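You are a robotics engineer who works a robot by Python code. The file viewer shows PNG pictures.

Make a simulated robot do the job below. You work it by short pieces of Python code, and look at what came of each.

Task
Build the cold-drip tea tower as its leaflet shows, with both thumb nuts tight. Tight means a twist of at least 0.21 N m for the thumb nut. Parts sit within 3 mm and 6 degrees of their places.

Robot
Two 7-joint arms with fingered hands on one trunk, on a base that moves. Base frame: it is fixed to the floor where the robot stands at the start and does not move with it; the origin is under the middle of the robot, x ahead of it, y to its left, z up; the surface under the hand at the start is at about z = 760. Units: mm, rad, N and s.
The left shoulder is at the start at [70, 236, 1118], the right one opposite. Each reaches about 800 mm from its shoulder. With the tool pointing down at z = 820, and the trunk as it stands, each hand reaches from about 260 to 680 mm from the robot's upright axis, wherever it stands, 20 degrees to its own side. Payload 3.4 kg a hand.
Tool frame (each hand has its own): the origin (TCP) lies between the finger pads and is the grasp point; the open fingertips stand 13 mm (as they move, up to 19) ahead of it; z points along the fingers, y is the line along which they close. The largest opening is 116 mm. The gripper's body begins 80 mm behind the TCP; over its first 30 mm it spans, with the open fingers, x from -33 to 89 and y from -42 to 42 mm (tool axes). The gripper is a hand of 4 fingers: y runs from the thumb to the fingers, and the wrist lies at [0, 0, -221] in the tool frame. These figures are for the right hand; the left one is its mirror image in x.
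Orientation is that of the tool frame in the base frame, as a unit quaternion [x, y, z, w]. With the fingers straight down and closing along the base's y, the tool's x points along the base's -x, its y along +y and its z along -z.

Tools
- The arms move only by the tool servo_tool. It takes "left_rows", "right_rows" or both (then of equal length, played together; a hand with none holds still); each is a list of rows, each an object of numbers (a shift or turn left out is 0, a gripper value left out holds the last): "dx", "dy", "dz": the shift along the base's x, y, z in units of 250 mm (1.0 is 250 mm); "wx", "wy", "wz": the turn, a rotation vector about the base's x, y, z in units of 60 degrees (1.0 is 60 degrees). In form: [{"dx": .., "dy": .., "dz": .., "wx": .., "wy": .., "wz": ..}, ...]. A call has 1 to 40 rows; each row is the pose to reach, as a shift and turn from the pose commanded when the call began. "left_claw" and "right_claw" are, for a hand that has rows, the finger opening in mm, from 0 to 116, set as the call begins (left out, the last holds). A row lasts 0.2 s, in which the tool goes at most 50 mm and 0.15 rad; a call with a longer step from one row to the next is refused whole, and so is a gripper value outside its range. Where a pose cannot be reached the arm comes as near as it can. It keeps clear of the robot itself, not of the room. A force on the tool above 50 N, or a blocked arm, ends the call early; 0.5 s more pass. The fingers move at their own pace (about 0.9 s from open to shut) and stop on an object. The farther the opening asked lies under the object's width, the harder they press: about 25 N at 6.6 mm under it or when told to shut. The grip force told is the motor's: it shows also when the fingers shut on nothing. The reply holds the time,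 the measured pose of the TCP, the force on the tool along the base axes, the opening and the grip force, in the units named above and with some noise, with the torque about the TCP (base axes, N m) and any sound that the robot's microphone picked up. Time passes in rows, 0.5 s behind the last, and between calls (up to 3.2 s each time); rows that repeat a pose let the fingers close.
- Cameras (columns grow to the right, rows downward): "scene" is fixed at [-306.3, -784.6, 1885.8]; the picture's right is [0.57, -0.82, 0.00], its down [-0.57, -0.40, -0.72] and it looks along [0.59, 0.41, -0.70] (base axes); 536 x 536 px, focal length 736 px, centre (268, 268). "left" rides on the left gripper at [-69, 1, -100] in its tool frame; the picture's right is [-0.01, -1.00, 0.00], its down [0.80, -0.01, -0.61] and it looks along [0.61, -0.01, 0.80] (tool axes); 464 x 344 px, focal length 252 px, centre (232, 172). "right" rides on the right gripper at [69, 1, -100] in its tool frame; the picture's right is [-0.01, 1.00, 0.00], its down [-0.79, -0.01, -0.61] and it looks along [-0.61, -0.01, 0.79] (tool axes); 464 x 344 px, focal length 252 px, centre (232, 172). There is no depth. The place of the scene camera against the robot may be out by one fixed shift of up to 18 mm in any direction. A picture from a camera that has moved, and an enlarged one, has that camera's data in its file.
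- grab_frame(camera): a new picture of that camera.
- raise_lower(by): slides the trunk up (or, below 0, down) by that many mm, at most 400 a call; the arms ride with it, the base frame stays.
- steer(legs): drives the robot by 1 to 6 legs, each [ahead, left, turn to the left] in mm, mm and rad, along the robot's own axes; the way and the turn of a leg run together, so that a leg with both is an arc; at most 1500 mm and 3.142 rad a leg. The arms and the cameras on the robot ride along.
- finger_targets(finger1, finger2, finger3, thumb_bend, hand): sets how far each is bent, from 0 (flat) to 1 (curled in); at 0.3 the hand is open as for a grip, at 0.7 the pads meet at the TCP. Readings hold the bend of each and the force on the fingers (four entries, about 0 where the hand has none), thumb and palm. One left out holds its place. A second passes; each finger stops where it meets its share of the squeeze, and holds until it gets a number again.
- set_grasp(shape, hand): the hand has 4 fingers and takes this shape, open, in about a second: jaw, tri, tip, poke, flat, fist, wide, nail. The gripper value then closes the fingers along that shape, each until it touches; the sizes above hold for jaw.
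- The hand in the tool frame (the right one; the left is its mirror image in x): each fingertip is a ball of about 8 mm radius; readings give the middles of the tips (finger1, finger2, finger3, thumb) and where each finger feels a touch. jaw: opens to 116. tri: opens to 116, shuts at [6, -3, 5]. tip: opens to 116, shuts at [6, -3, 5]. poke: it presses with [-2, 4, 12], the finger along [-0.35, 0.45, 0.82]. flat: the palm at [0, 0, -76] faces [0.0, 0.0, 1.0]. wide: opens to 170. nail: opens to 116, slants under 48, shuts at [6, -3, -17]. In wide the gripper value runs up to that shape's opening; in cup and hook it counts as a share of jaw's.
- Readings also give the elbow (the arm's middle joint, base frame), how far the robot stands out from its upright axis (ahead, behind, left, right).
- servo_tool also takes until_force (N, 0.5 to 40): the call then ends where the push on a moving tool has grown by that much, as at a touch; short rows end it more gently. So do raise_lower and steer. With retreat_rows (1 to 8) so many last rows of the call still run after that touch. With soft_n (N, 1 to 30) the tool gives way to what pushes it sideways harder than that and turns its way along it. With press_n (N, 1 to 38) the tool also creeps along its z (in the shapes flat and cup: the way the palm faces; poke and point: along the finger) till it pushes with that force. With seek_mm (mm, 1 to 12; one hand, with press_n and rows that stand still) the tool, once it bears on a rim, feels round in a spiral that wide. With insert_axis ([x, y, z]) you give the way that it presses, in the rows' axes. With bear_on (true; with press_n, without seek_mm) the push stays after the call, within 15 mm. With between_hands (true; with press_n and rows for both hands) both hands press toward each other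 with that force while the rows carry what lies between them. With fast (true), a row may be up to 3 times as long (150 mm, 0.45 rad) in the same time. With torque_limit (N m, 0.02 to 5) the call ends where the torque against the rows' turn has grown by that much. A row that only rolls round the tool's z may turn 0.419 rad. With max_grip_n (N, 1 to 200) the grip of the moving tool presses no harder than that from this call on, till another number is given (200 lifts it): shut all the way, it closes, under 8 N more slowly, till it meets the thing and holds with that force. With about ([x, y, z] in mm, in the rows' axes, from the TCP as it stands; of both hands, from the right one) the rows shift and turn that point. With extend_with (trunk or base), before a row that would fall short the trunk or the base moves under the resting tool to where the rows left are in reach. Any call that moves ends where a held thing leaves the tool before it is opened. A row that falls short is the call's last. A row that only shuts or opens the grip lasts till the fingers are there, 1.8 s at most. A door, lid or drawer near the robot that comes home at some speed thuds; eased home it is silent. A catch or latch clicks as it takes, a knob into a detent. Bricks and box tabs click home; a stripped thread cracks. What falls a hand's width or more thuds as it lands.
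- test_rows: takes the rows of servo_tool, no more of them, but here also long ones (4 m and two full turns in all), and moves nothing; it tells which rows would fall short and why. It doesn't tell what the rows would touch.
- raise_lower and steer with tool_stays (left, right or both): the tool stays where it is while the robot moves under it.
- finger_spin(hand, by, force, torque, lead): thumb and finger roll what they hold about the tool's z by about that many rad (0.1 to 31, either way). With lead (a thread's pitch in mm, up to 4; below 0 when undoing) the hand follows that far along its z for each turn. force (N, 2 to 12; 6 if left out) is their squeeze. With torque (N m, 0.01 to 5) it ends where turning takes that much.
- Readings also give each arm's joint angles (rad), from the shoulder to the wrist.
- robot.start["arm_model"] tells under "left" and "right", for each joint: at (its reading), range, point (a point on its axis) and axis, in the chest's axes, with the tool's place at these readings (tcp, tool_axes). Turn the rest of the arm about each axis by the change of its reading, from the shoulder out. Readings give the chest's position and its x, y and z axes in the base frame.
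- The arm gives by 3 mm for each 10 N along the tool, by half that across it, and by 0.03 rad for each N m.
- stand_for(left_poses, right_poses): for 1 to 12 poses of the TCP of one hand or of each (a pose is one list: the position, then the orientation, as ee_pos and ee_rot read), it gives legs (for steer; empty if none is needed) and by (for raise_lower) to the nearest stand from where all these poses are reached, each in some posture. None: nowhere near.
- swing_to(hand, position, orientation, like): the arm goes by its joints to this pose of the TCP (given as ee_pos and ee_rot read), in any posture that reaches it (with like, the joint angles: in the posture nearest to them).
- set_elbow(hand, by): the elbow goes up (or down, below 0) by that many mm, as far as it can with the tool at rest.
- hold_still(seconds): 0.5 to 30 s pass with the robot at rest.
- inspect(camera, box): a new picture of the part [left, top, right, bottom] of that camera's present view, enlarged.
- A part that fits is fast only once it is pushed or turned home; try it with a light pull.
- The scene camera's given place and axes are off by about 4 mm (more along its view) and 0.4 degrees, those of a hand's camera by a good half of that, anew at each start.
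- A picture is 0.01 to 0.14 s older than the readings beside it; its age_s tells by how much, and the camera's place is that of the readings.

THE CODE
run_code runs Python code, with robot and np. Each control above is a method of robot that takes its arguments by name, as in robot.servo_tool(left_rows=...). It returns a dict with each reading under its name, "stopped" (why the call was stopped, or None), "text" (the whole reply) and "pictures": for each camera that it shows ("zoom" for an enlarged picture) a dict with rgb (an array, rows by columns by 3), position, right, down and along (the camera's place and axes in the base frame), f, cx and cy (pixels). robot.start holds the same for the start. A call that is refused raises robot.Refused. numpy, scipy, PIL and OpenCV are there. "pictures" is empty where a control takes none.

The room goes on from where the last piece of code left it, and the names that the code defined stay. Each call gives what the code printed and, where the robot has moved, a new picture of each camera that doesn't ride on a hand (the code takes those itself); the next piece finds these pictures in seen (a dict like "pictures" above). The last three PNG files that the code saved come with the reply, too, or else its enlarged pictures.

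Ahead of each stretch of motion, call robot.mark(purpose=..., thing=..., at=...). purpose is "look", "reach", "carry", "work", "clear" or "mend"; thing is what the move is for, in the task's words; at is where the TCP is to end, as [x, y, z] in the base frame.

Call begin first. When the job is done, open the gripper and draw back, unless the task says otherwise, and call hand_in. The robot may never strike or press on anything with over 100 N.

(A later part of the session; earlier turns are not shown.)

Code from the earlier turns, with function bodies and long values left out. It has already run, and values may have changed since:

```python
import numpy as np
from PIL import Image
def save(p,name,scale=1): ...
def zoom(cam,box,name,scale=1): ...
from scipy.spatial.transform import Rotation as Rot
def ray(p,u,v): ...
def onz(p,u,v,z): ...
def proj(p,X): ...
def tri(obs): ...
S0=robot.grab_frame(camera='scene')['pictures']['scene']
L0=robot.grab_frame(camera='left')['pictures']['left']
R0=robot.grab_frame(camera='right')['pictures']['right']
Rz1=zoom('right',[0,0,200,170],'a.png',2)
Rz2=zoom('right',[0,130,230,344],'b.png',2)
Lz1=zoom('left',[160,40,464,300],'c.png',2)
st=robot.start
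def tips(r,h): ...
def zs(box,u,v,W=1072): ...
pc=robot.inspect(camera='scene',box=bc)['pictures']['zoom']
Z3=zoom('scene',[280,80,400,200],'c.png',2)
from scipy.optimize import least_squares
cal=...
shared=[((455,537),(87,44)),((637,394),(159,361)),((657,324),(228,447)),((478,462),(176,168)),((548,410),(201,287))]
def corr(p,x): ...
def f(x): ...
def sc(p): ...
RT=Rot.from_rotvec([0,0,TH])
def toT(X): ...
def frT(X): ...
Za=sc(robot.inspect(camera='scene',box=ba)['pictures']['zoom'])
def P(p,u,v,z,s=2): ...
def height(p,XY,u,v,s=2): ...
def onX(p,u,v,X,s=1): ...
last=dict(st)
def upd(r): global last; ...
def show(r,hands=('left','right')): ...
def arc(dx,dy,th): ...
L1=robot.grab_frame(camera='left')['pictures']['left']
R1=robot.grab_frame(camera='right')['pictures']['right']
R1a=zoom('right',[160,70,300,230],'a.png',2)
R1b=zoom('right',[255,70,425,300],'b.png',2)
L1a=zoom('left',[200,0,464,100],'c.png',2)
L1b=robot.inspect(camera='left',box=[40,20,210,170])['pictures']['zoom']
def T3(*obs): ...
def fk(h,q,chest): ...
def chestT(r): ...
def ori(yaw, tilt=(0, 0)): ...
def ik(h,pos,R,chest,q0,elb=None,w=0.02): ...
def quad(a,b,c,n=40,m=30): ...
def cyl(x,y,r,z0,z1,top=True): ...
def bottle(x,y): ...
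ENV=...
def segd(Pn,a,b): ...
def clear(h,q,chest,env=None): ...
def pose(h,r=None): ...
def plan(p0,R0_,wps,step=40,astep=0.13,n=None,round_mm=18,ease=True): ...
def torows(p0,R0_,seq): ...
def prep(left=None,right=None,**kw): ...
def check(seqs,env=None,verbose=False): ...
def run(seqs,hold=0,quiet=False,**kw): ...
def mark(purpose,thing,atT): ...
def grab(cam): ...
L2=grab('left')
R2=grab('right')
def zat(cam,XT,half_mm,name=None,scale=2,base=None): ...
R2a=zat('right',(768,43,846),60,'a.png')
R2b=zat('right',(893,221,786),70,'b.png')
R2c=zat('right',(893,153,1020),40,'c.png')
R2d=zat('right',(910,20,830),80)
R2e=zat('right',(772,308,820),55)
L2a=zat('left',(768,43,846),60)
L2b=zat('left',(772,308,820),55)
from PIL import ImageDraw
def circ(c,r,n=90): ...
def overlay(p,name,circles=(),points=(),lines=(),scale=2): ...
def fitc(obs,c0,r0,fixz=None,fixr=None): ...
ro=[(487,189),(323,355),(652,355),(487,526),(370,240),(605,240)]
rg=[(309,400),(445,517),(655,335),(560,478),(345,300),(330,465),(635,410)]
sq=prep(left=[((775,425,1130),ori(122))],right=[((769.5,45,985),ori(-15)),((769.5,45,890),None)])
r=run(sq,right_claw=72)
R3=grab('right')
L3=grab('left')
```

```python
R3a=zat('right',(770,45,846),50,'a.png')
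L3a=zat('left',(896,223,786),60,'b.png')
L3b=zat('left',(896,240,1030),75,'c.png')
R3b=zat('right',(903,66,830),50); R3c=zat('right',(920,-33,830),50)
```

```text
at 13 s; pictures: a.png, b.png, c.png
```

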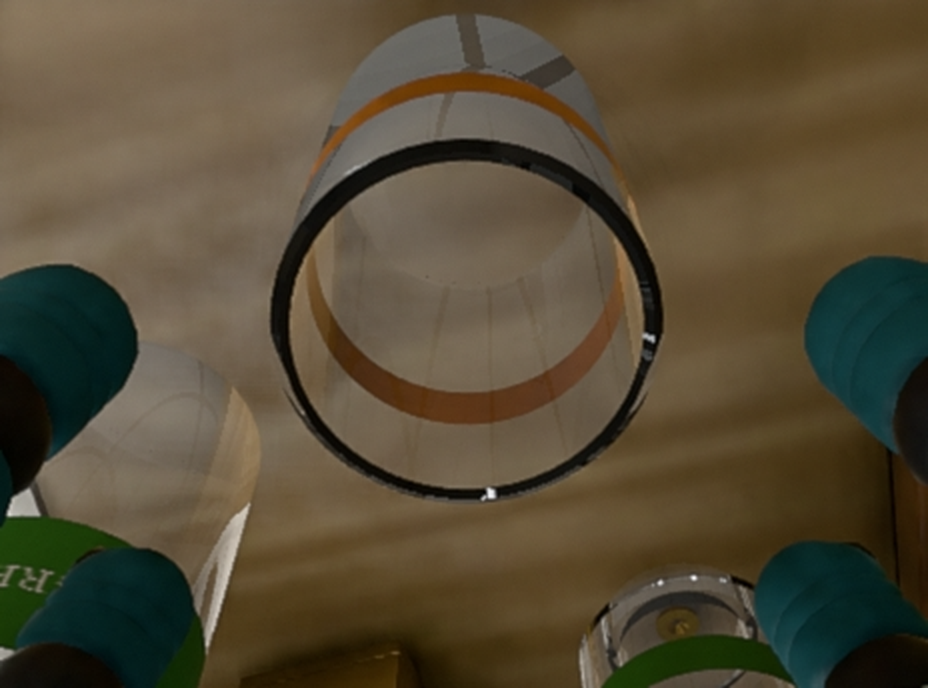

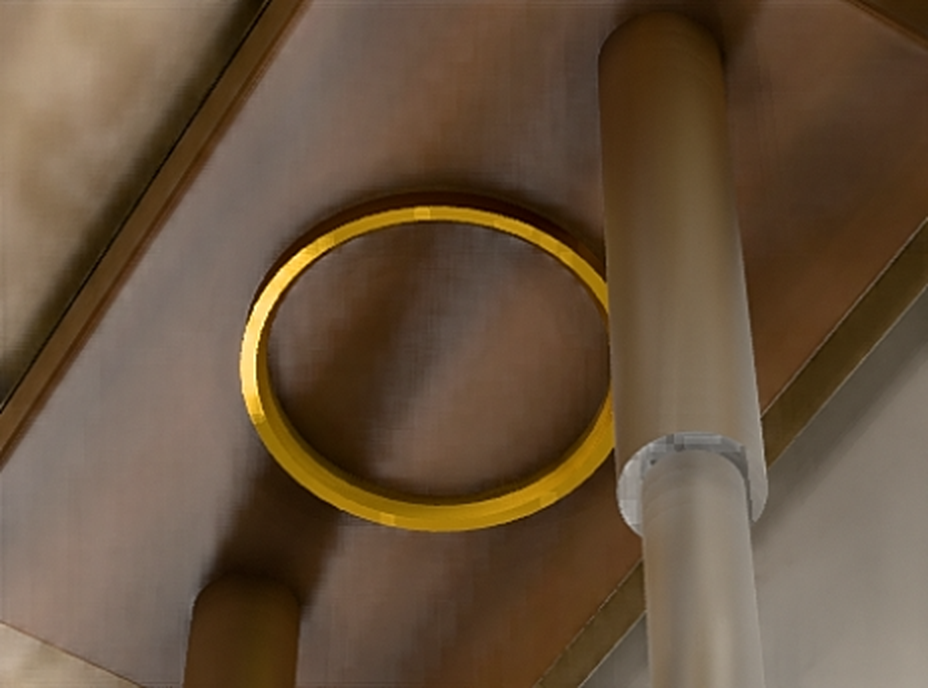

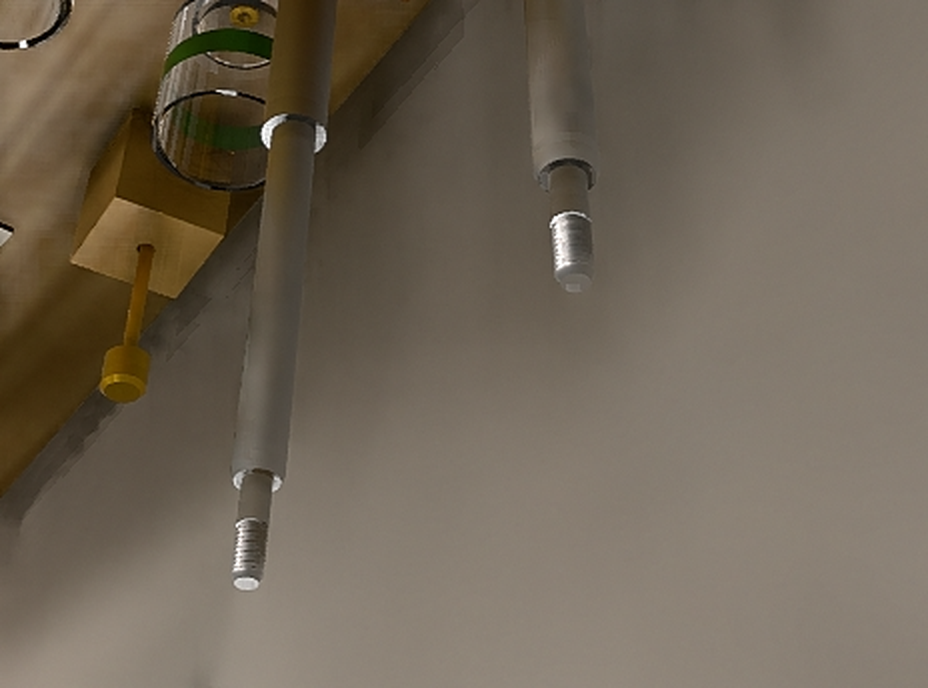

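```python
Sw=sc(zoom('scene',[440,150,500,210],'a.png',2))
def crop(p,box,name,k=6):
    im=Image.fromarray(np.asarray(p['rgb']).astype('uint8')).crop(box); im.resize((im.width*k,im.height*k),Image.BICUBIC).save(name)
crop(R2,(90,200,190,290),'b.png',8); crop(R1,(110,250,210,320),'c.png',8)
```

```text
at 13 s; pictures: a.png, b.png, c.png
```

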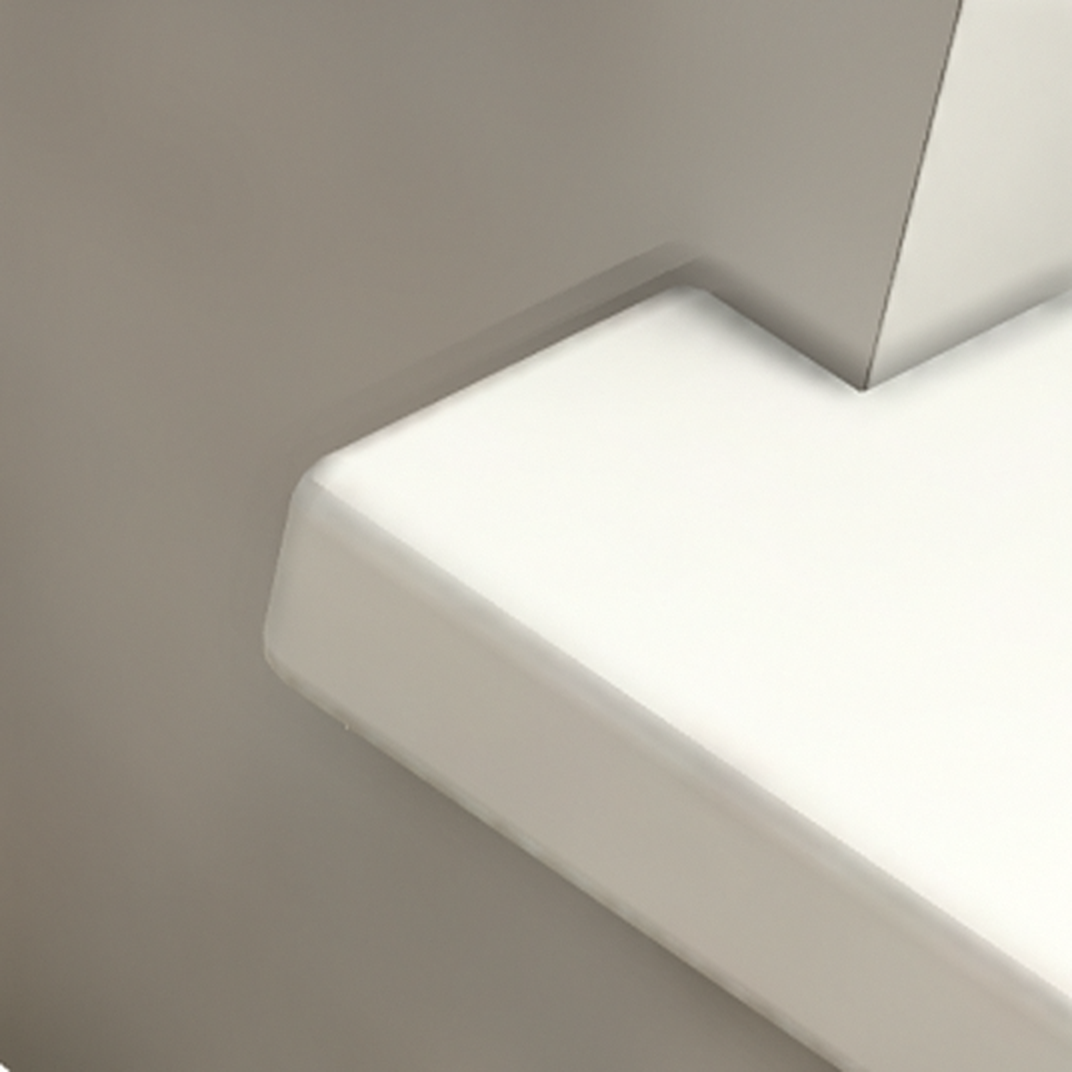

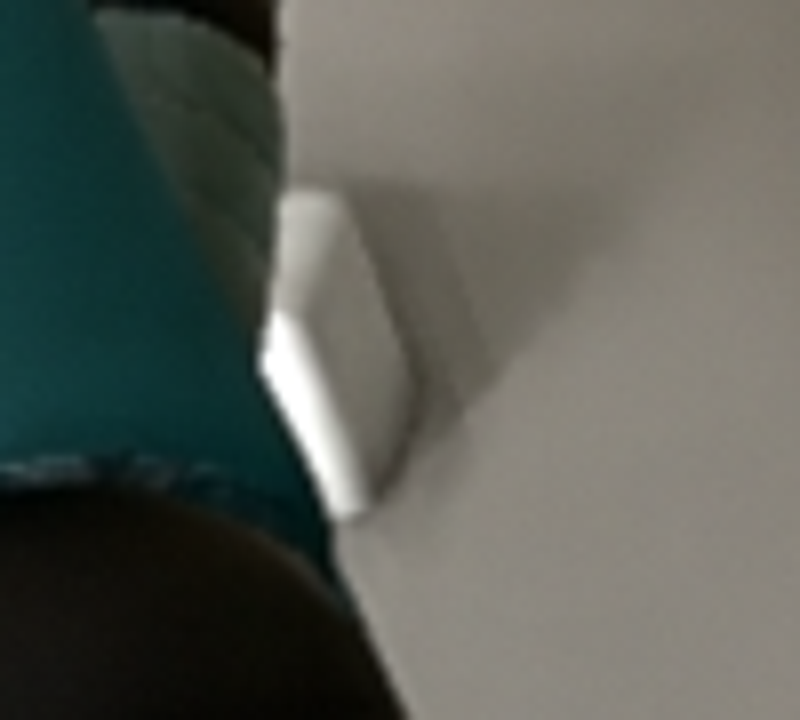

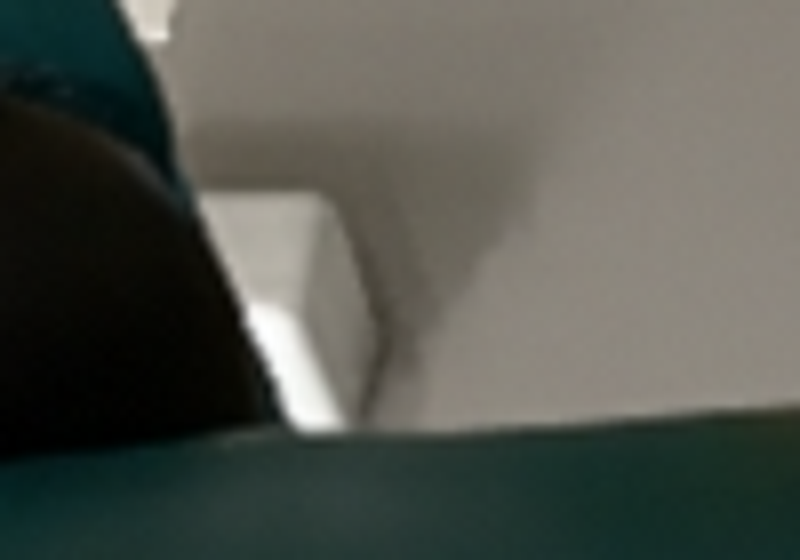

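```python
print('sill/wall top',T3((Sw,683,286),(R2,2*(90+358/8),2*(200+520/8))))
print('sill front top',T3((Sw,312,475),(R2,2*(90+285/8),2*(200+315/8))))
print('sill front bot',T3((Sw,266,660),(R2,2*(90+335/8),2*(200+192/8))))
print('tipR',T3((R2c,542,497),(L3b,247,583)), T3((R2c,542,497),(L3b,247,583),(sc(Z3),686,332)))
print('sh2R',T3((R2c,476,325),(L3b,257,481)))
print('tipL',T3((sc(Z3),333,91),(L3b,574,283)))
print('sh2L',T3((sc(Z3),328,184),(L3b,566,177)))
print('sh1L',T3((sc(Z3),312,566),(L3a,685,490)))
print('sh1R',T3((sc(Z3),643,817),(L3b,294,133)))
rgl=[(240,365),(435,206),(440,531),(300,255),(560,240),(290,470),(560,497)]
fitc([(L3a,rgl)],(893,221,787),33,fixz=787)
fitc([(L3a,rgl),(R2b,rg)],(893,221,787),33)
ro3=[(271,320),(663,320),(470,139),(480,502),(330,190),(605,190),(330,445),(610,450)]
fitc([(R3a,ro3)],(768,43,846),28,fixz=845)
fitc([(R3a,ro3)],(768,43,846),28,fixr=28.75)
print('needle',T3((L3b,123,388),(R1a,333,626)),'block',T3((L3b,146,247),(R3,399,478)))
overlay(R3b,'a.png',[((903,66,834),26)]); overlay(R2d,'b.png',[((903,66,834),26)]); overlay(R3c,'c.png',points=[(920,-33,810)])
```

```text
sill/wall top (array([ 990. , -106.6, 1029.4]), array([0.6, 0.6]))
sill front top (array([ 933.5, -106.1, 1027.1]), array([0.1, 0.1]))
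sill front bot (array([ 932.8, -105.5, 1001.1]), array([0.5, 0.5]))
tipR (array([ 890. ,  152.2, 1044.9]), array([0.8, 0.8])) (array([ 890.8,  151.3, 1044.1]), array([1.5, 0.9, 1.2]))
sh2R (array([ 889.9,  152.3, 1019.2]), array([0.6, 0.6]))
tipL (array([ 890.6,  285.8, 1043.4]), array([0.4, 0.4]))
sh2L (array([ 890.5,  286. , 1017. ]), array([0.5, 0.5]))
sh1L (array([890.4, 285.7, 901.6]), array([0.2, 0.2]))
sh1R (array([891.5, 150.1, 901.8]), array([0., 0.]))
circle [893.6, 214.78, 787.0, 34.57] rms 0.23
circle [890.53, 220.34, 796.16, 33.9] rms 0.35
circle [769.61, 45.55, 845.0, 28.39] rms 0.23
circle [770.44, 45.32, 843.18, 28.75] rms 0.24
needle (array([914.4, -31.7, 881.2]), array([2.1, 2.1])) block (array([913.4, -31.6, 814.3]), array([2., 2.]))
at 13 s; pictures: a.png, b.png, c.png
```

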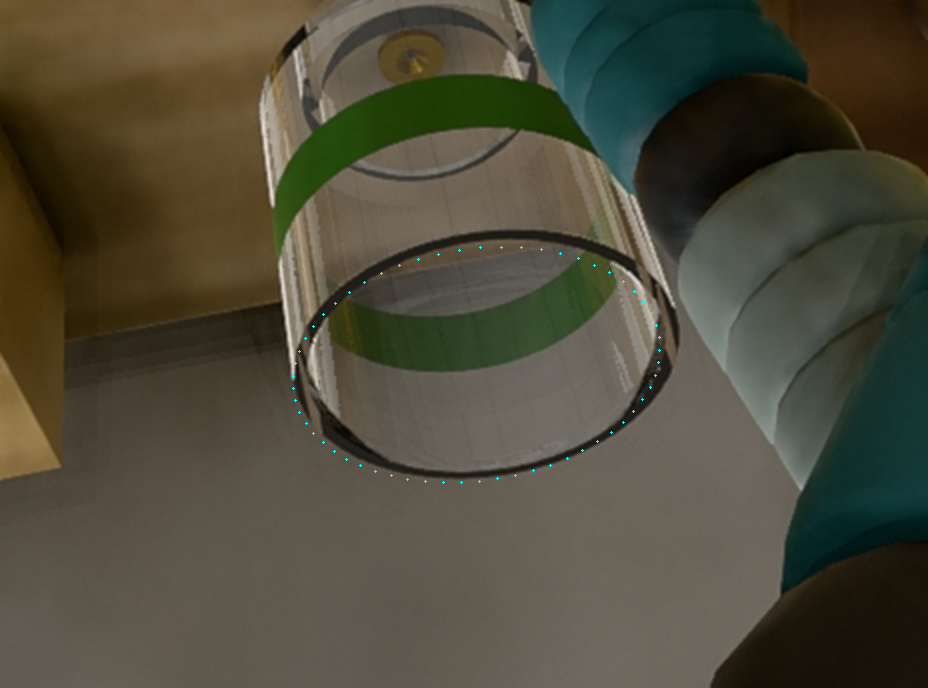

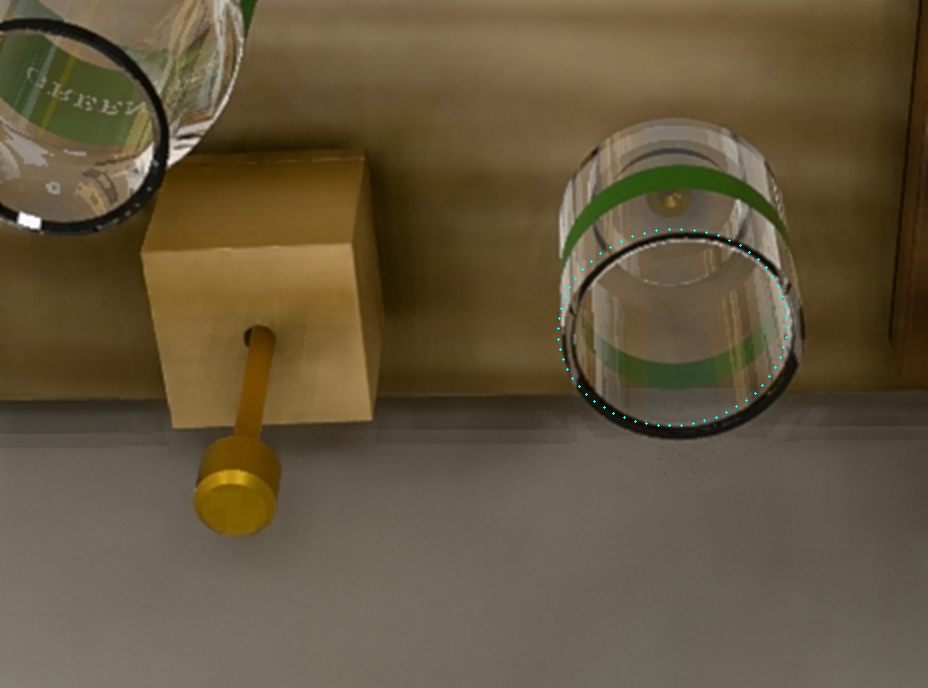

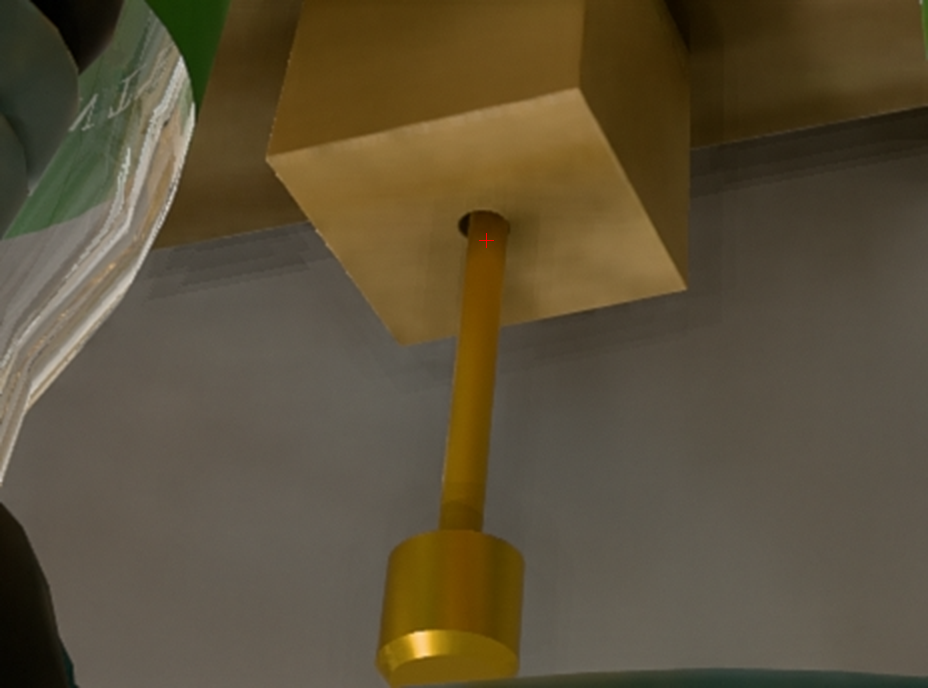

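```python
import cv2
def camM(p): return np.array([p['right'],p['down'],p['along']]).T
OFF={}
for h,p in (('right',R3),('left',L3)):
    Rt=Rot.from_quat(last[h+'_ee_rot']).as_matrix(); t=np.array(last[h+'_ee_pos'])
    print(h,np.round(Rt.T@(p['position']-t),2).tolist(),np.round(Rt.T@camM(p),4).tolist())
    OFF[h]=camM(p).T@(t-p['position'])
def tool2T(h,X,r=None):
    p,R=pose(h,r); return p+R.apply(X)
FR=[zat('right',tool2T('right',[sx*19,sy*44,5]),16) for sx in (1,-1) for sy in (1,-1)]
FL=[zat('left',tool2T('left',[sx*19,sy*66,5]),16) for sx in (1,-1) for sy in (1,-1)]
def sphere_outline(p,C,r,n=48):
    o=np.array(p['position']); d=C-o; D=np.linalg.norm(d); d/=D
    a=np.cross(d,[0,0,1.]); a/=np.linalg.norm(a); b=np.cross(d,a); t=np.linspace(0,2*np.pi,n,endpoint=False)
    return proj(p,C+r*(np.outer(np.cos(t),a)+np.outer(np.sin(t),b)))
def mosaic(F,h,w,name,cf=lambda p:p):
    M=Image.new('RGB',(928,688))
    for i,(p,(sx,sy)) in enumerate(zip(F,[(1,1),(1,-1),(-1,1),(-1,-1)])):
        im=Image.fromarray(p['rgb'].astype('uint8')); d=ImageDraw.Draw(im)
        for u,v in sphere_outline(cf(p),frT(tool2T(h,[sx*19,sy*w,5],p['rd'])),8): d.ellipse([u-1,v-1,u+1,v+1],fill='red')
        M.paste(im,((i%2)*464,(i//2)*344))
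    M.save(name)
mosaic(FR,'right',44,'a.png'); mosaic(FL,'left',66,'b.png')
```

```text
right [68.78, 0.51, -99.41] [[-0.0065, -0.7949, -0.6066], [1.0, -0.0034, -0.0061], [0.0029, -0.6067, 0.7949]]
left [-69.5, 2.42, -100.07] [[-0.0086, 0.795, 0.6066], [-1.0, -0.0066, -0.0055], [-0.0003, -0.6067, 0.795]]
at 13 s; pictures: a.png, b.png
```

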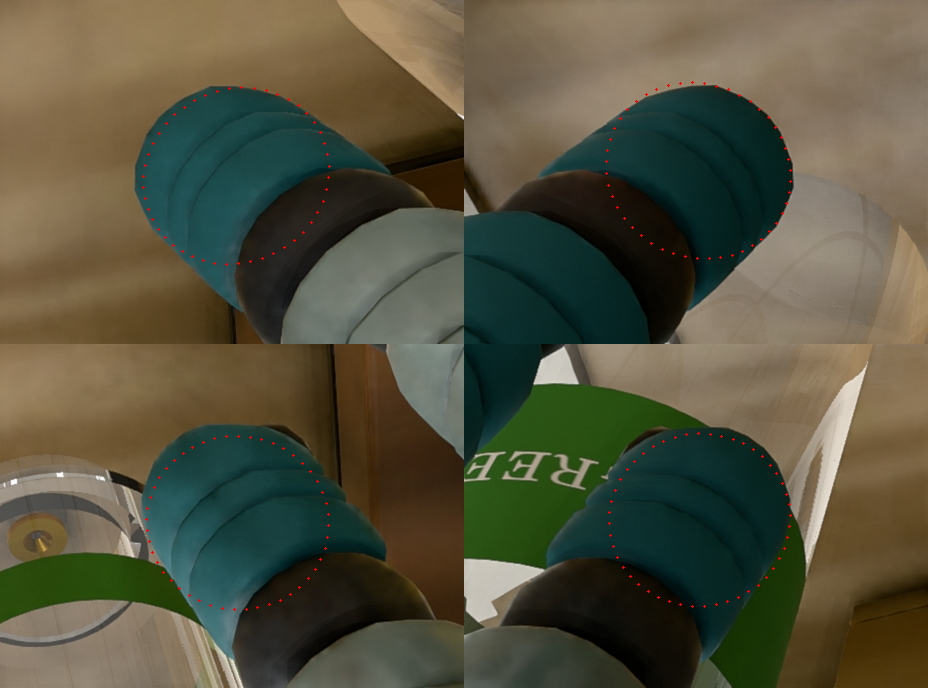

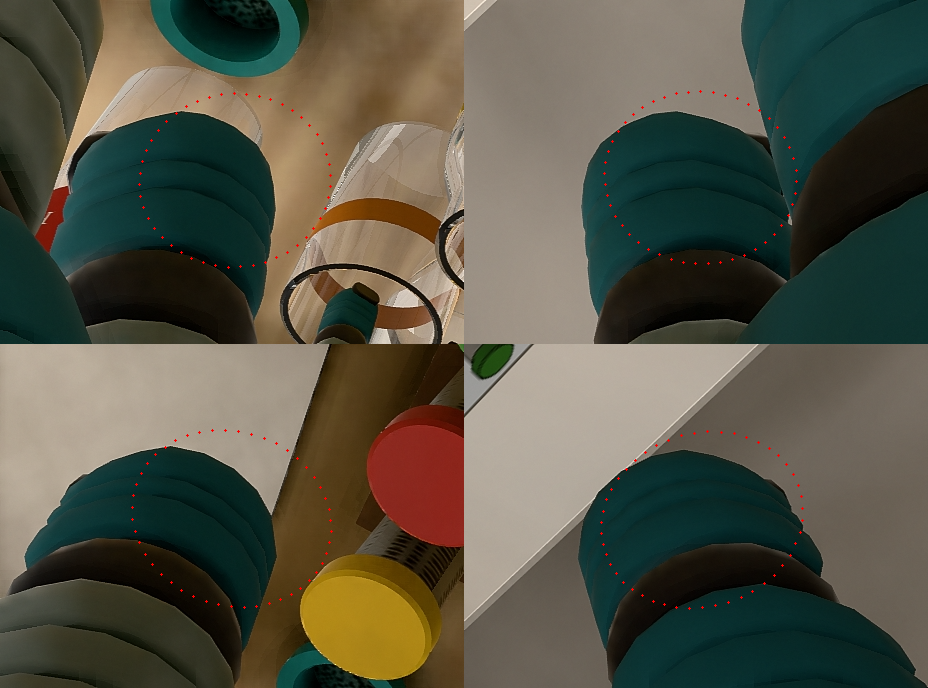

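```python
for n,p in dict(R0=R0,R1=R1,R2=R2,R3=R3,L0=L0,L1=L1,L2=L2,L3=L3).items(): print(n,np.round(toT(p['position']),2).tolist(),np.round(camM(p)[2],4).tolist())
NOM={'right':(np.array([69,1,-100.]),),'left':(np.array([-69,1,-100.]),)}
def camof(p):
    if np.linalg.norm(np.array(p['position'])-S0['position'])<40: return 'scene'
    return p['cam']
for p in (R0,Rz1,Rz2,R1,R1a,R1b,R2,R3): p['cam']='right'
for p in (L0,Lz1,L1,L1a,L1b,L2,L3): p['cam']='left'
def raw_scene(p):
    q=dict(p)
    for k in ('position','right','down','along'): q[k]=S0[k]
    q['cam']='scene'; return q
PO=[] # point obs (name,p,u,v,sigma_mm)
CO=[] # circle obs (name,p,pts)
def addp(name,p,u,v,s=0.4): PO.append((name,raw_scene(p) if camof(p)=='scene' else p,u/2,v/2,s))
def addc(name,p,pts,s=0.5): CO.append((name,raw_scene(p) if camof(p)=='scene' else p,np.array(pts)/2,s))
for a in [('tipR',R2c,542,497),('tipR',L3b,247,583),('tipR',Z3,686,332),('tipR',R1b,456,634,1.0),('sh2R',R2c,476,325),('sh2R',L3b,257,481),('sh2R',Z3,677,430),('sh2R',R1b,446,591,1.0),
          ('sh1R',Z3,643,817),('sh1R',L3b,294,133),('sh1R',R1b,406,435,1.0),('tipL',Z3,333,91),('tipL',L3b,574,283),('sh2L',Z3,328,184),('sh2L',L3b,566,177),('sh1L',Z3,312,566),('sh1L',L3a,685,490),
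          ('blk',L3b,146,247),('blk',R3c,484,226),('blk',R2d,259,337),('blk',R1a,340,538,0.8),('ndl',L3b,123,389),('ndl',R2d,237,508),('ndl',R1a,333,627,0.8),
          ('bc1',R3c,578,88),('bc1',R2d,352,243),('bc1',L3b,117,198),('bc2',R3c,266,158),('bc2',R2d,142,252),('bc2',L3b,70,262),('bc3',R3c,686,289),('bc3',R2d,372,420),('bc4',R3c,402,346),('bc4',R2d,173,427),('bc4',L3b,176,297),
          ('yinf',R1b,567,142,0.8),('yinf',L1a,427,78,0.8),('teal',R1a,604,85,0.8),('teal',L1a,597,83,0.8),('grim',Za,806,662,0.8),('grim',R1a,528,545,0.8),('grim',R2d,683,334)]: addp(*a)
for i,(a,b) in enumerate(shared): addp('sh%d'%i,pc,*a); addp('sh%d'%i,Rz1,*b)
addc('ring',L3a,rgl); addc('ring',R2b,rg); addc('orim',R3a,ro3); addc('orim',R2a,ro)
addc('orim',L2a,[(286,410),(400,526),(650,275),(545,168),(400,222),(565,452)])
addc('obot',R2a,[(480,88),(395,123),(580,133),(345,200)]); addc('obot',R3a,[(470,13),(400,35),(560,45),(350,85)]); addc('obot',L2a,[(82,300),(290,85),(130,185),(200,115),(100,372)])
addc('bask',L2b,[(200,300),(385,112),(554,295),(372,499),(250,175),(500,165),(505,435),(245,440)]);addc('bask',R2e,[(347,450),(470,566),(718,325),(605,211),(450,280),(620,500)])
addc('grimc',R3b,[(500,229),(679,325),(470,478),(296,365),(350,280),(620,435)]); addc('grimc',R2d,[(561,335),(685,232),(803,325),(685,438)])
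# fingertip outlines: (picture, tool point, outline px)
FO=[('right',FR[0],(19,44,5),[(135,180),(150,128),(185,98),(230,86),(270,92),(148,220)]),
    ('right',FR[1],(19,-44,5),[(793-464,175),(780-464,128),(750-464,99),(708-464,85),(670-464,90),(780-464,218)]),
    ('right',FR[2],(-19,44,5),[(141,497-344),(152,460-344),(180,435-344),(225,425-344),(146,530-344)]),
    ('right',FR[3],(-19,-44,5),[(791-464,505-344),(778-464,463-344),(750-464,438-344),(705-464,427-344),(785-464,545-344)]),
    ('left',FL[0],(19,66,5),[(275,205),(268,170),(245,135),(215,117),(182,111),(140,118)]),
    ('left',FL[1],(19,-66,5),[(582-464,205),(588-464,168),(610-464,133),(642-464,116),(675-464,111),(715-464,118)]),
    ('left',FL[2],(-19,66,5),[(276,550-344),(272,515-344),(250,480-344),(210,455-344),(170,447-344),(125,455-344)]),
    ('left',FL[3],(-19,-66,5),[(579-464,545-344),(583-464,512-344),(605-464,480-344),(645-464,458-344),(684-464,450-344),(730-464,459-344)])]
# nominal camera-in-tool (mean of the readings)
CT={'right':(np.array([69,1,-100.]),Rot.from_matrix([[-0.0065,-0.7949,-0.6066],[1,-0.0034,-0.0061],[0.0029,-0.6067,0.7949]]).as_matrix()),
    'left':(np.array([-69,1,-100.]),Rot.from_matrix([[-0.0086,0.795,0.6066],[-1,-0.0066,-0.0055],[-0.0003,-0.6067,0.795]]).as_matrix())}
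for h,ps,rs in (('right',[R0],[st]),('left',[L0],[st])):
    for p,r_ in zip(ps,rs):
        Rt=Rot.from_quat(r_[h+'_ee_rot']).as_matrix(); t=np.array(r_[h+'_ee_pos'])
        print(h,np.round(Rt.T@(p['position']-t),2).tolist(),np.round(Rt.T@camM(p),4).tolist())
print(robot.start['pictures'].keys())
```

```text
R0 [343.87, -68.86, 1114.7] [0.0021, 0.608, -0.7939]
R1 [519.17, 36.13, 1245.9] [0.0033, 0.6061, -0.7955]
R2 [652.55, 40.39, 1246.1] [0.0044, 0.6058, -0.7956]
R3 [703.4, 64.32, 989.0] [0.0009, 0.6057, -0.7957]
L0 [444.85, 298.8, 1180.3] [0.0004, 0.6076, -0.7942]
L1 [741.26, 348.65, 1311.0] [0.0013, 0.6082, -0.7938]
L2 [874.76, 348.58, 1311.7] [-0.0018, 0.6076, -0.7943]
L3 [735.07, 483.77, 1231.0] [-0.0028, 0.6087, -0.7935]
right [69.6, 1.5, -99.24] [[-0.0088, -0.795, -0.6064], [1.0, -0.0071, -0.0053], [-0.0001, -0.6064, 0.7951]]
left [-65.5, 1.4, -101.13] [[-0.0103, 0.7954, 0.606], [-1.0, -0.0067, -0.0082], [-0.0024, -0.606, 0.7954]]
dict_keys(['scene', 'right', 'left'])
at 13 s; pictures: none, as the robot has not moved
```

```python
CT['right']=(np.array([69.1,1,-99.6]),Rot.from_matrix([[-0.0077,-0.795,-0.6065],[1,-0.0053,-0.0057],[0.0014,-0.6065,0.795]]).as_matrix())
CT['left']=(np.array([-69.,1.3,-100.2]),Rot.from_matrix([[-0.0095,0.7952,0.6063],[-1,-0.0067,-0.0068],[-0.0013,-0.6063,0.7952]]).as_matrix())
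def vkey(p): return (p['cam'],)+tuple(np.round(p['position'],1))
def apply(p,m,nz=None):
    M=camM(p); o=np.array(p['position'],float)
    if nz is not None:
        t=o+M@OFF[p['cam']]; Rn=Rot.from_rotvec(nz[3:]*1e-3).as_matrix(); o=t+nz[:3]+Rn@(o-t); M=Rn@M
    o=o+M@m[:3]; M=M@Rot.from_rotvec(m[3:]*1e-3).as_matrix()
    q=dict(p); q['position']=o; q['right'],q['down'],q['along']=M.T; return q
def rays(p,pts):
    pts=np.atleast_2d(pts); d=np.c_[(pts[:,0]-p['cx'])/p['f'],(pts[:,1]-p['cy'])/p['f'],np.ones(len(pts))]@camM(p).T
    return np.array(p['position']),d/np.linalg.norm(d,axis=1)[:,None]
RTm=RT.as_matrix()
C0={'ring':(895,222,787,34.5),'orim':(770,45,845,28.7),'obot':(770,45,760,28.7),'bask':(778,322,816,28),'grimc':(903,66,834,27)}
EXTRA=[]  # functions of (L,C) -> residual list
KNOWN=[]  # (scene pic,u,v,X base,sigma)
for p,u,v,X in cal: KNOWN.append((raw_scene(p),u,v,X,1.5))
def cons(L,C):
    e=[]
    for s in 'RL':
        e+=list((L['tip'+s][:2]-L['sh2'+s][:2])/0.15)+list((L['sh1'+s][:2]-L['sh2'+s][:2])/0.3)
    for k in ('tip','sh2','sh1'): e.append((L[k+'R'][2]-L[k+'L'][2])/0.2)
    e+=list(((L['tipR']+L['tipL'])[:2]/2-C['ring'][:2])/0.3)
    e+=list((C['orim'][[0,1,3]]-C['obot'][[0,1,3]])/0.2); e.append((C['obot'][2]-760)/2)
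    e+=list((C['grimc'][:3]-L['grim'])/0.5)
    for k in ('bc1','bc2','bc3','bc4'): e.append((L[k][2]-L['blk'][2])/0.2)
    return e
EXTRA.append(cons)
BAS={}
def BA(verbose=True):
    global MC,NZ,LM,CM
    names=sorted({o[0] for o in PO}); cn=sorted({o[0] for o in CO})
    views=sorted({vkey(o[1]) for o in PO+CO if o[1]['cam']!='scene'})
    def init(n):
        ob=[(sc(o[1]) if o[1]['cam']=='scene' else o[1],o[2],o[3]) for o in PO if o[0]==n]
        return toT(tri(ob)[0])
    keys=[('m',c) for c in ('scene','left','right')]+[('v',v) for v in views]+[('l',n) for n in names]+[('c',n) for n in cn]+[('r',0)]
    x0=[];sl={}
    for k in keys:
        v=BAS.get(k)
        if v is None: v={'m':lambda:np.zeros(6),'v':lambda:np.zeros(6),'l':lambda:init(k[1]),'c':lambda:np.array(C0[k[1]],float),'r':lambda:np.array([8.3])}[k[0]]()
        sl[k]=slice(len(x0),len(x0)+len(v)); x0+=list(v)
    def f(x,det=False):
        e=[];D=[];cache={}
        def cp(p):
            k=vkey(p)
            if k not in cache: cache[k]=apply(p,x[sl['m',p['cam']]],None if p['cam']=='scene' else x[sl['v',k]])
            q=dict(cache[k]); q['f'],q['cx'],q['cy']=p['f'],p['cx'],p['cy']; return q
        L={n:x[sl['l',n]] for n in names}; C={n:x[sl['c',n]] for n in cn}
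        for n,p,u,v,s in PO:
            q=cp(p); c=camM(q).T@(RTm@L[n]-q['position']); r_=np.array([c[0]-c[2]*(u-q['cx'])/q['f'],c[1]-c[2]*(v-q['cy'])/q['f']]); e+=list(r_/s); D.append((n,p['cam'],r_))
        for p,u,v,X,s in KNOWN:
            q=cp(p); c=camM(q).T@(X-q['position']); e+=[(c[0]-c[2]*(u-q['cx'])/q['f'])/s,(c[1]-c[2]*(v-q['cy'])/q['f'])/s]
        for n,p,pts,s in CO:
            o,d=rays(cp(p),pts); X=(o+d*((C[n][2]-o[2])/d[:,2])[:,None])@RTm; r_=np.hypot(X[:,0]-C[n][0],X[:,1]-C[n][1])-C[n][3]; e+=list(r_/s); D.append((n,p['cam'],r_))
        for h,p,Xt,pts in FO:
            q=dict(p); q['position']=CT[h][0]; q['right'],q['down'],q['along']=CT[h][1].T; q=apply(q,x[sl['m',h]])
            o,d=rays(q,np.array(pts,float)); r_=np.linalg.norm(np.cross(np.array(Xt)-o,d),axis=1)-x[sl['r',0]][0]; e+=list(r_/0.9); D.append(('tip',h,r_))
        e.append((x[sl['r',0]][0]-8.3)/0.4)
        e+=list(x[sl['m','scene']]/[12,12,12,6,6,6])
        for h in ('left','right'): e+=list(x[sl['m',h]]/[2.3,2.3,3,4,4,4])
        for v in views: e+=list(x[sl['v',v]]/[0.8,0.8,0.8,1.5,1.5,1.5])
        for g in EXTRA: e+=g(L,C)
        return D if det else np.array(e)
    s=least_squares(f,np.array(x0),loss='soft_l1',f_scale=2,max_nfev=25)
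    for k in keys: BAS[k]=s.x[sl[k]].copy()
    MC={c:BAS['m',c] for c in ('scene','left','right')}; LM={n:BAS['l',n] for n in names}; CM={n:BAS['c',n] for n in cn}
    print('cost',s.cost,len(s.fun),'r',BAS['r',0])
    for c in MC: print(c,MC[c])
    if verbose:
        for v in views: print(v[0],toT(np.array(v[1:])).round(),BAS['v',v])
        print({n:v.round(1).tolist() for n,v in LM.items()}); print({n:v.round(1).tolist() for n,v in CM.items()})
    print('big:',[(n,c,r_.round(1).tolist()) for n,c,r_ in f(s.x,True) if np.abs(r_).max()>1.0])
BA()
```

```text
cost 39.53925087091254 322 r [8.]
scene [ -4.3  -2.7 -15.    3.6  -3.8   5.8]
left [ 2.5 -2.3  2.8  0.7 -0.7 -1.6]
right [-0.5  1.  -1.5  0.8  0.7 -1. ]
left [ 741.  349. 1311.] [-0.2  0.3 -0.   0.3  0.2 -0. ]
left [ 735.  484. 1231.] [ 0.3 -0.  -0.1 -0.4 -0.4 -0.1]
left [ 875.  349. 1312.] [ 0.4  0.1 -0.4  0.2 -1.1  0.3]
right [ 344.  -69. 1115.] [ 0.2 -0.   0.1 -0.1 -0.2  0.2]
right [ 519.   36. 1246.] [ 0.4  0.4  0.3  0.8 -0.3  0.4]
right [ 653.   40. 1246.] [-0.6 -0.8 -1.  -0.3  0.9  0.1]
right [703.  64. 989.] [-0.2 -0.3  0.4 -0.3 -0.  -0.2]
{'bc1': [892.3, -9.7, 810.9], 'bc2': [893.9, -58.9, 810.9], 'bc3': [941.3, -7.8, 810.9], 'bc4': [943.2, -57.0, 810.9], 'blk': [917.4, -33.3, 810.9], 'grim': [904.3, 67.2, 833.0], 'ndl': [918.1, -30.8, 879.3], 'sh0': [450.5, -279.6, 783.9], 'sh1': [540.0, -269.2, 784.1], 'sh1L': [891.6, 288.7, 899.6], 'sh1R': [893.0, 153.0, 899.6], 'sh2': [564.9, -249.6, 784.3], 'sh2L': [891.7, 288.8, 1015.0], 'sh2R': [893.0, 153.0, 1015.0], 'sh3': [475.9, -259.4, 783.6], 'sh4': [510.5, -255.5, 782.4], 'teal': [681.8, 95.4, 780.7], 'tipL': [891.8, 288.9, 1041.3], 'tipR': [893.0, 153.1, 1041.3], 'yinf': [692.8, 214.1, 878.1]}
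{'bask': [779.0, 321.4, 814.2, 27.9], 'grimc': [904.7, 67.2, 833.1, 27.7], 'obot': [770.2, 44.7, 762.5, 29.0], 'orim': [770.3, 44.6, 844.7, 28.9], 'ring': [892.5, 221.1, 791.3, 34.0]}
big: [('tipR', 'right', [0.5, 1.5]), ('blk', 'right', [0.3, -1.7]), ('ndl', 'right', [0.0, 1.3]), ('bask', 'right', [0.2, -0.1, -0.0, 0.2, -1.0, -0.5])]
at 13 s; pictures: none, as the robot has not moved
```

```python
def cc(p):  # corrected picture
    if camof(p)=='scene': return apply(raw_scene(p),MC['scene'])
    return apply(p,MC[p['cam']],BAS.get(('v',vkey(p))))
def grab(cam):
    p=dict(robot.grab_frame(camera=cam)['pictures'][cam]); p['cam']=cam; p['rd']=last; return p
def zat(cam,XT,half_mm,name=None,scale=2):
    b=cc(grab(cam)); X=frT(np.array(XT,float)); uv=proj(b,X); d=np.dot(X-b['position'],b['along']); hp=max(half_mm*b['f']/d,8)
    H,W=b['rgb'].shape[:2]; hw=hp*W/H
    x0=int(np.clip(uv[0]-hw,0,max(0,W-2*hw))); y0=int(np.clip(uv[1]-hp,0,max(0,H-2*hp)))
    p=dict(robot.inspect(camera=cam,box=[x0,y0,min(W,int(x0+2*hw)),min(H,int(y0+2*hp))])['pictures']['zoom']); p['cam']=cam; p['rd']=last
    if name: save(p,name,scale)
    return p
def grip(h,w,n=1,**kw):
    r=upd(robot.servo_tool(**{h+'_rows':[{}]*n,h+'_claw':w},**kw)); show(r,(h,)); print('   tips',r[h+'_fingertips'],r[h+'_bend']); return r
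ENV['wall']=quad((988,-600,760),(988,940,760),(988,-600,1600),100,60)
ENV['sill']=np.r_[quad((932,-105,1030),(932,-600,1030),(990,-105,1030)),quad((932,-105,1000),(932,-600,1000),(990,-105,1000))]
ENV['posts']=np.r_[cyl(893,153,9,782,900),cyl(893,153,7,900,1041),cyl(892,289,9,782,900),cyl(892,289,7,900,1041)]
r=run(prep(right=[((770.3,44.8,836),ori(-15))],step=25))
r=grip('right',0,max_grip_n=14)
zat('right',(770,45,835),55,'a.png'); zat('left',(770,45,850),70,'b.png');
```

```text
t 14.3 stopped None
right T [770.4  43.4 837.7] yaw -14.5 tilt(mrad) [-1.6 -8.1] F [-0.4  0.6 -0.7] Tq(Nmm) [ -7.   18.7 -10. ] w 71.9 gf 0.0
   elbow [ 601.  -194.1 1145.7] q(deg) [  59.7   47.7  -88.2  105.2 -115.9   76.3  165.2] ff [0.0, 0.1, 0.0, 0.0, 0.0, 0.1]
robot T [352.3 221.1] hd 0.06 chest [ 355.8  224.5 1249. ]
  >> right joints allow a turn about the tool's z of: [0.175, -5.934]
t 16.0 stopped None
right T [771.9  43.4 837.2] yaw -14.6 tilt(mrad) [  0.5 -10. ] F [ 0.2 -0.7 -0.5] Tq(Nmm) [-16.3  15.3   0. ] w 41.8 gf 13.6
   elbow [ 602.8 -191.3 1147.1] q(deg) [  59.7   47.6  -88.2  105.1 -116.    76.2  165.3] ff [12.1, 10.9, 11.2, 0.1, 11.2, 0.0]
robot T [352.3 221.1] hd 0.06 chest [ 356.   224.4 1249. ]
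  >> right joints allow a turn about the tool's z of: [0.175, -5.934]
   tips [[18.4, 29.7, 4.5], [-18.9, 28.9, 4.3], [-18.8, -27.8, 4.8], [18.9, -28.7, 4.1]] [0.55, 0.55, 0.57, 0.56]
at 16 s; pictures: scene, a.png, b.png
```

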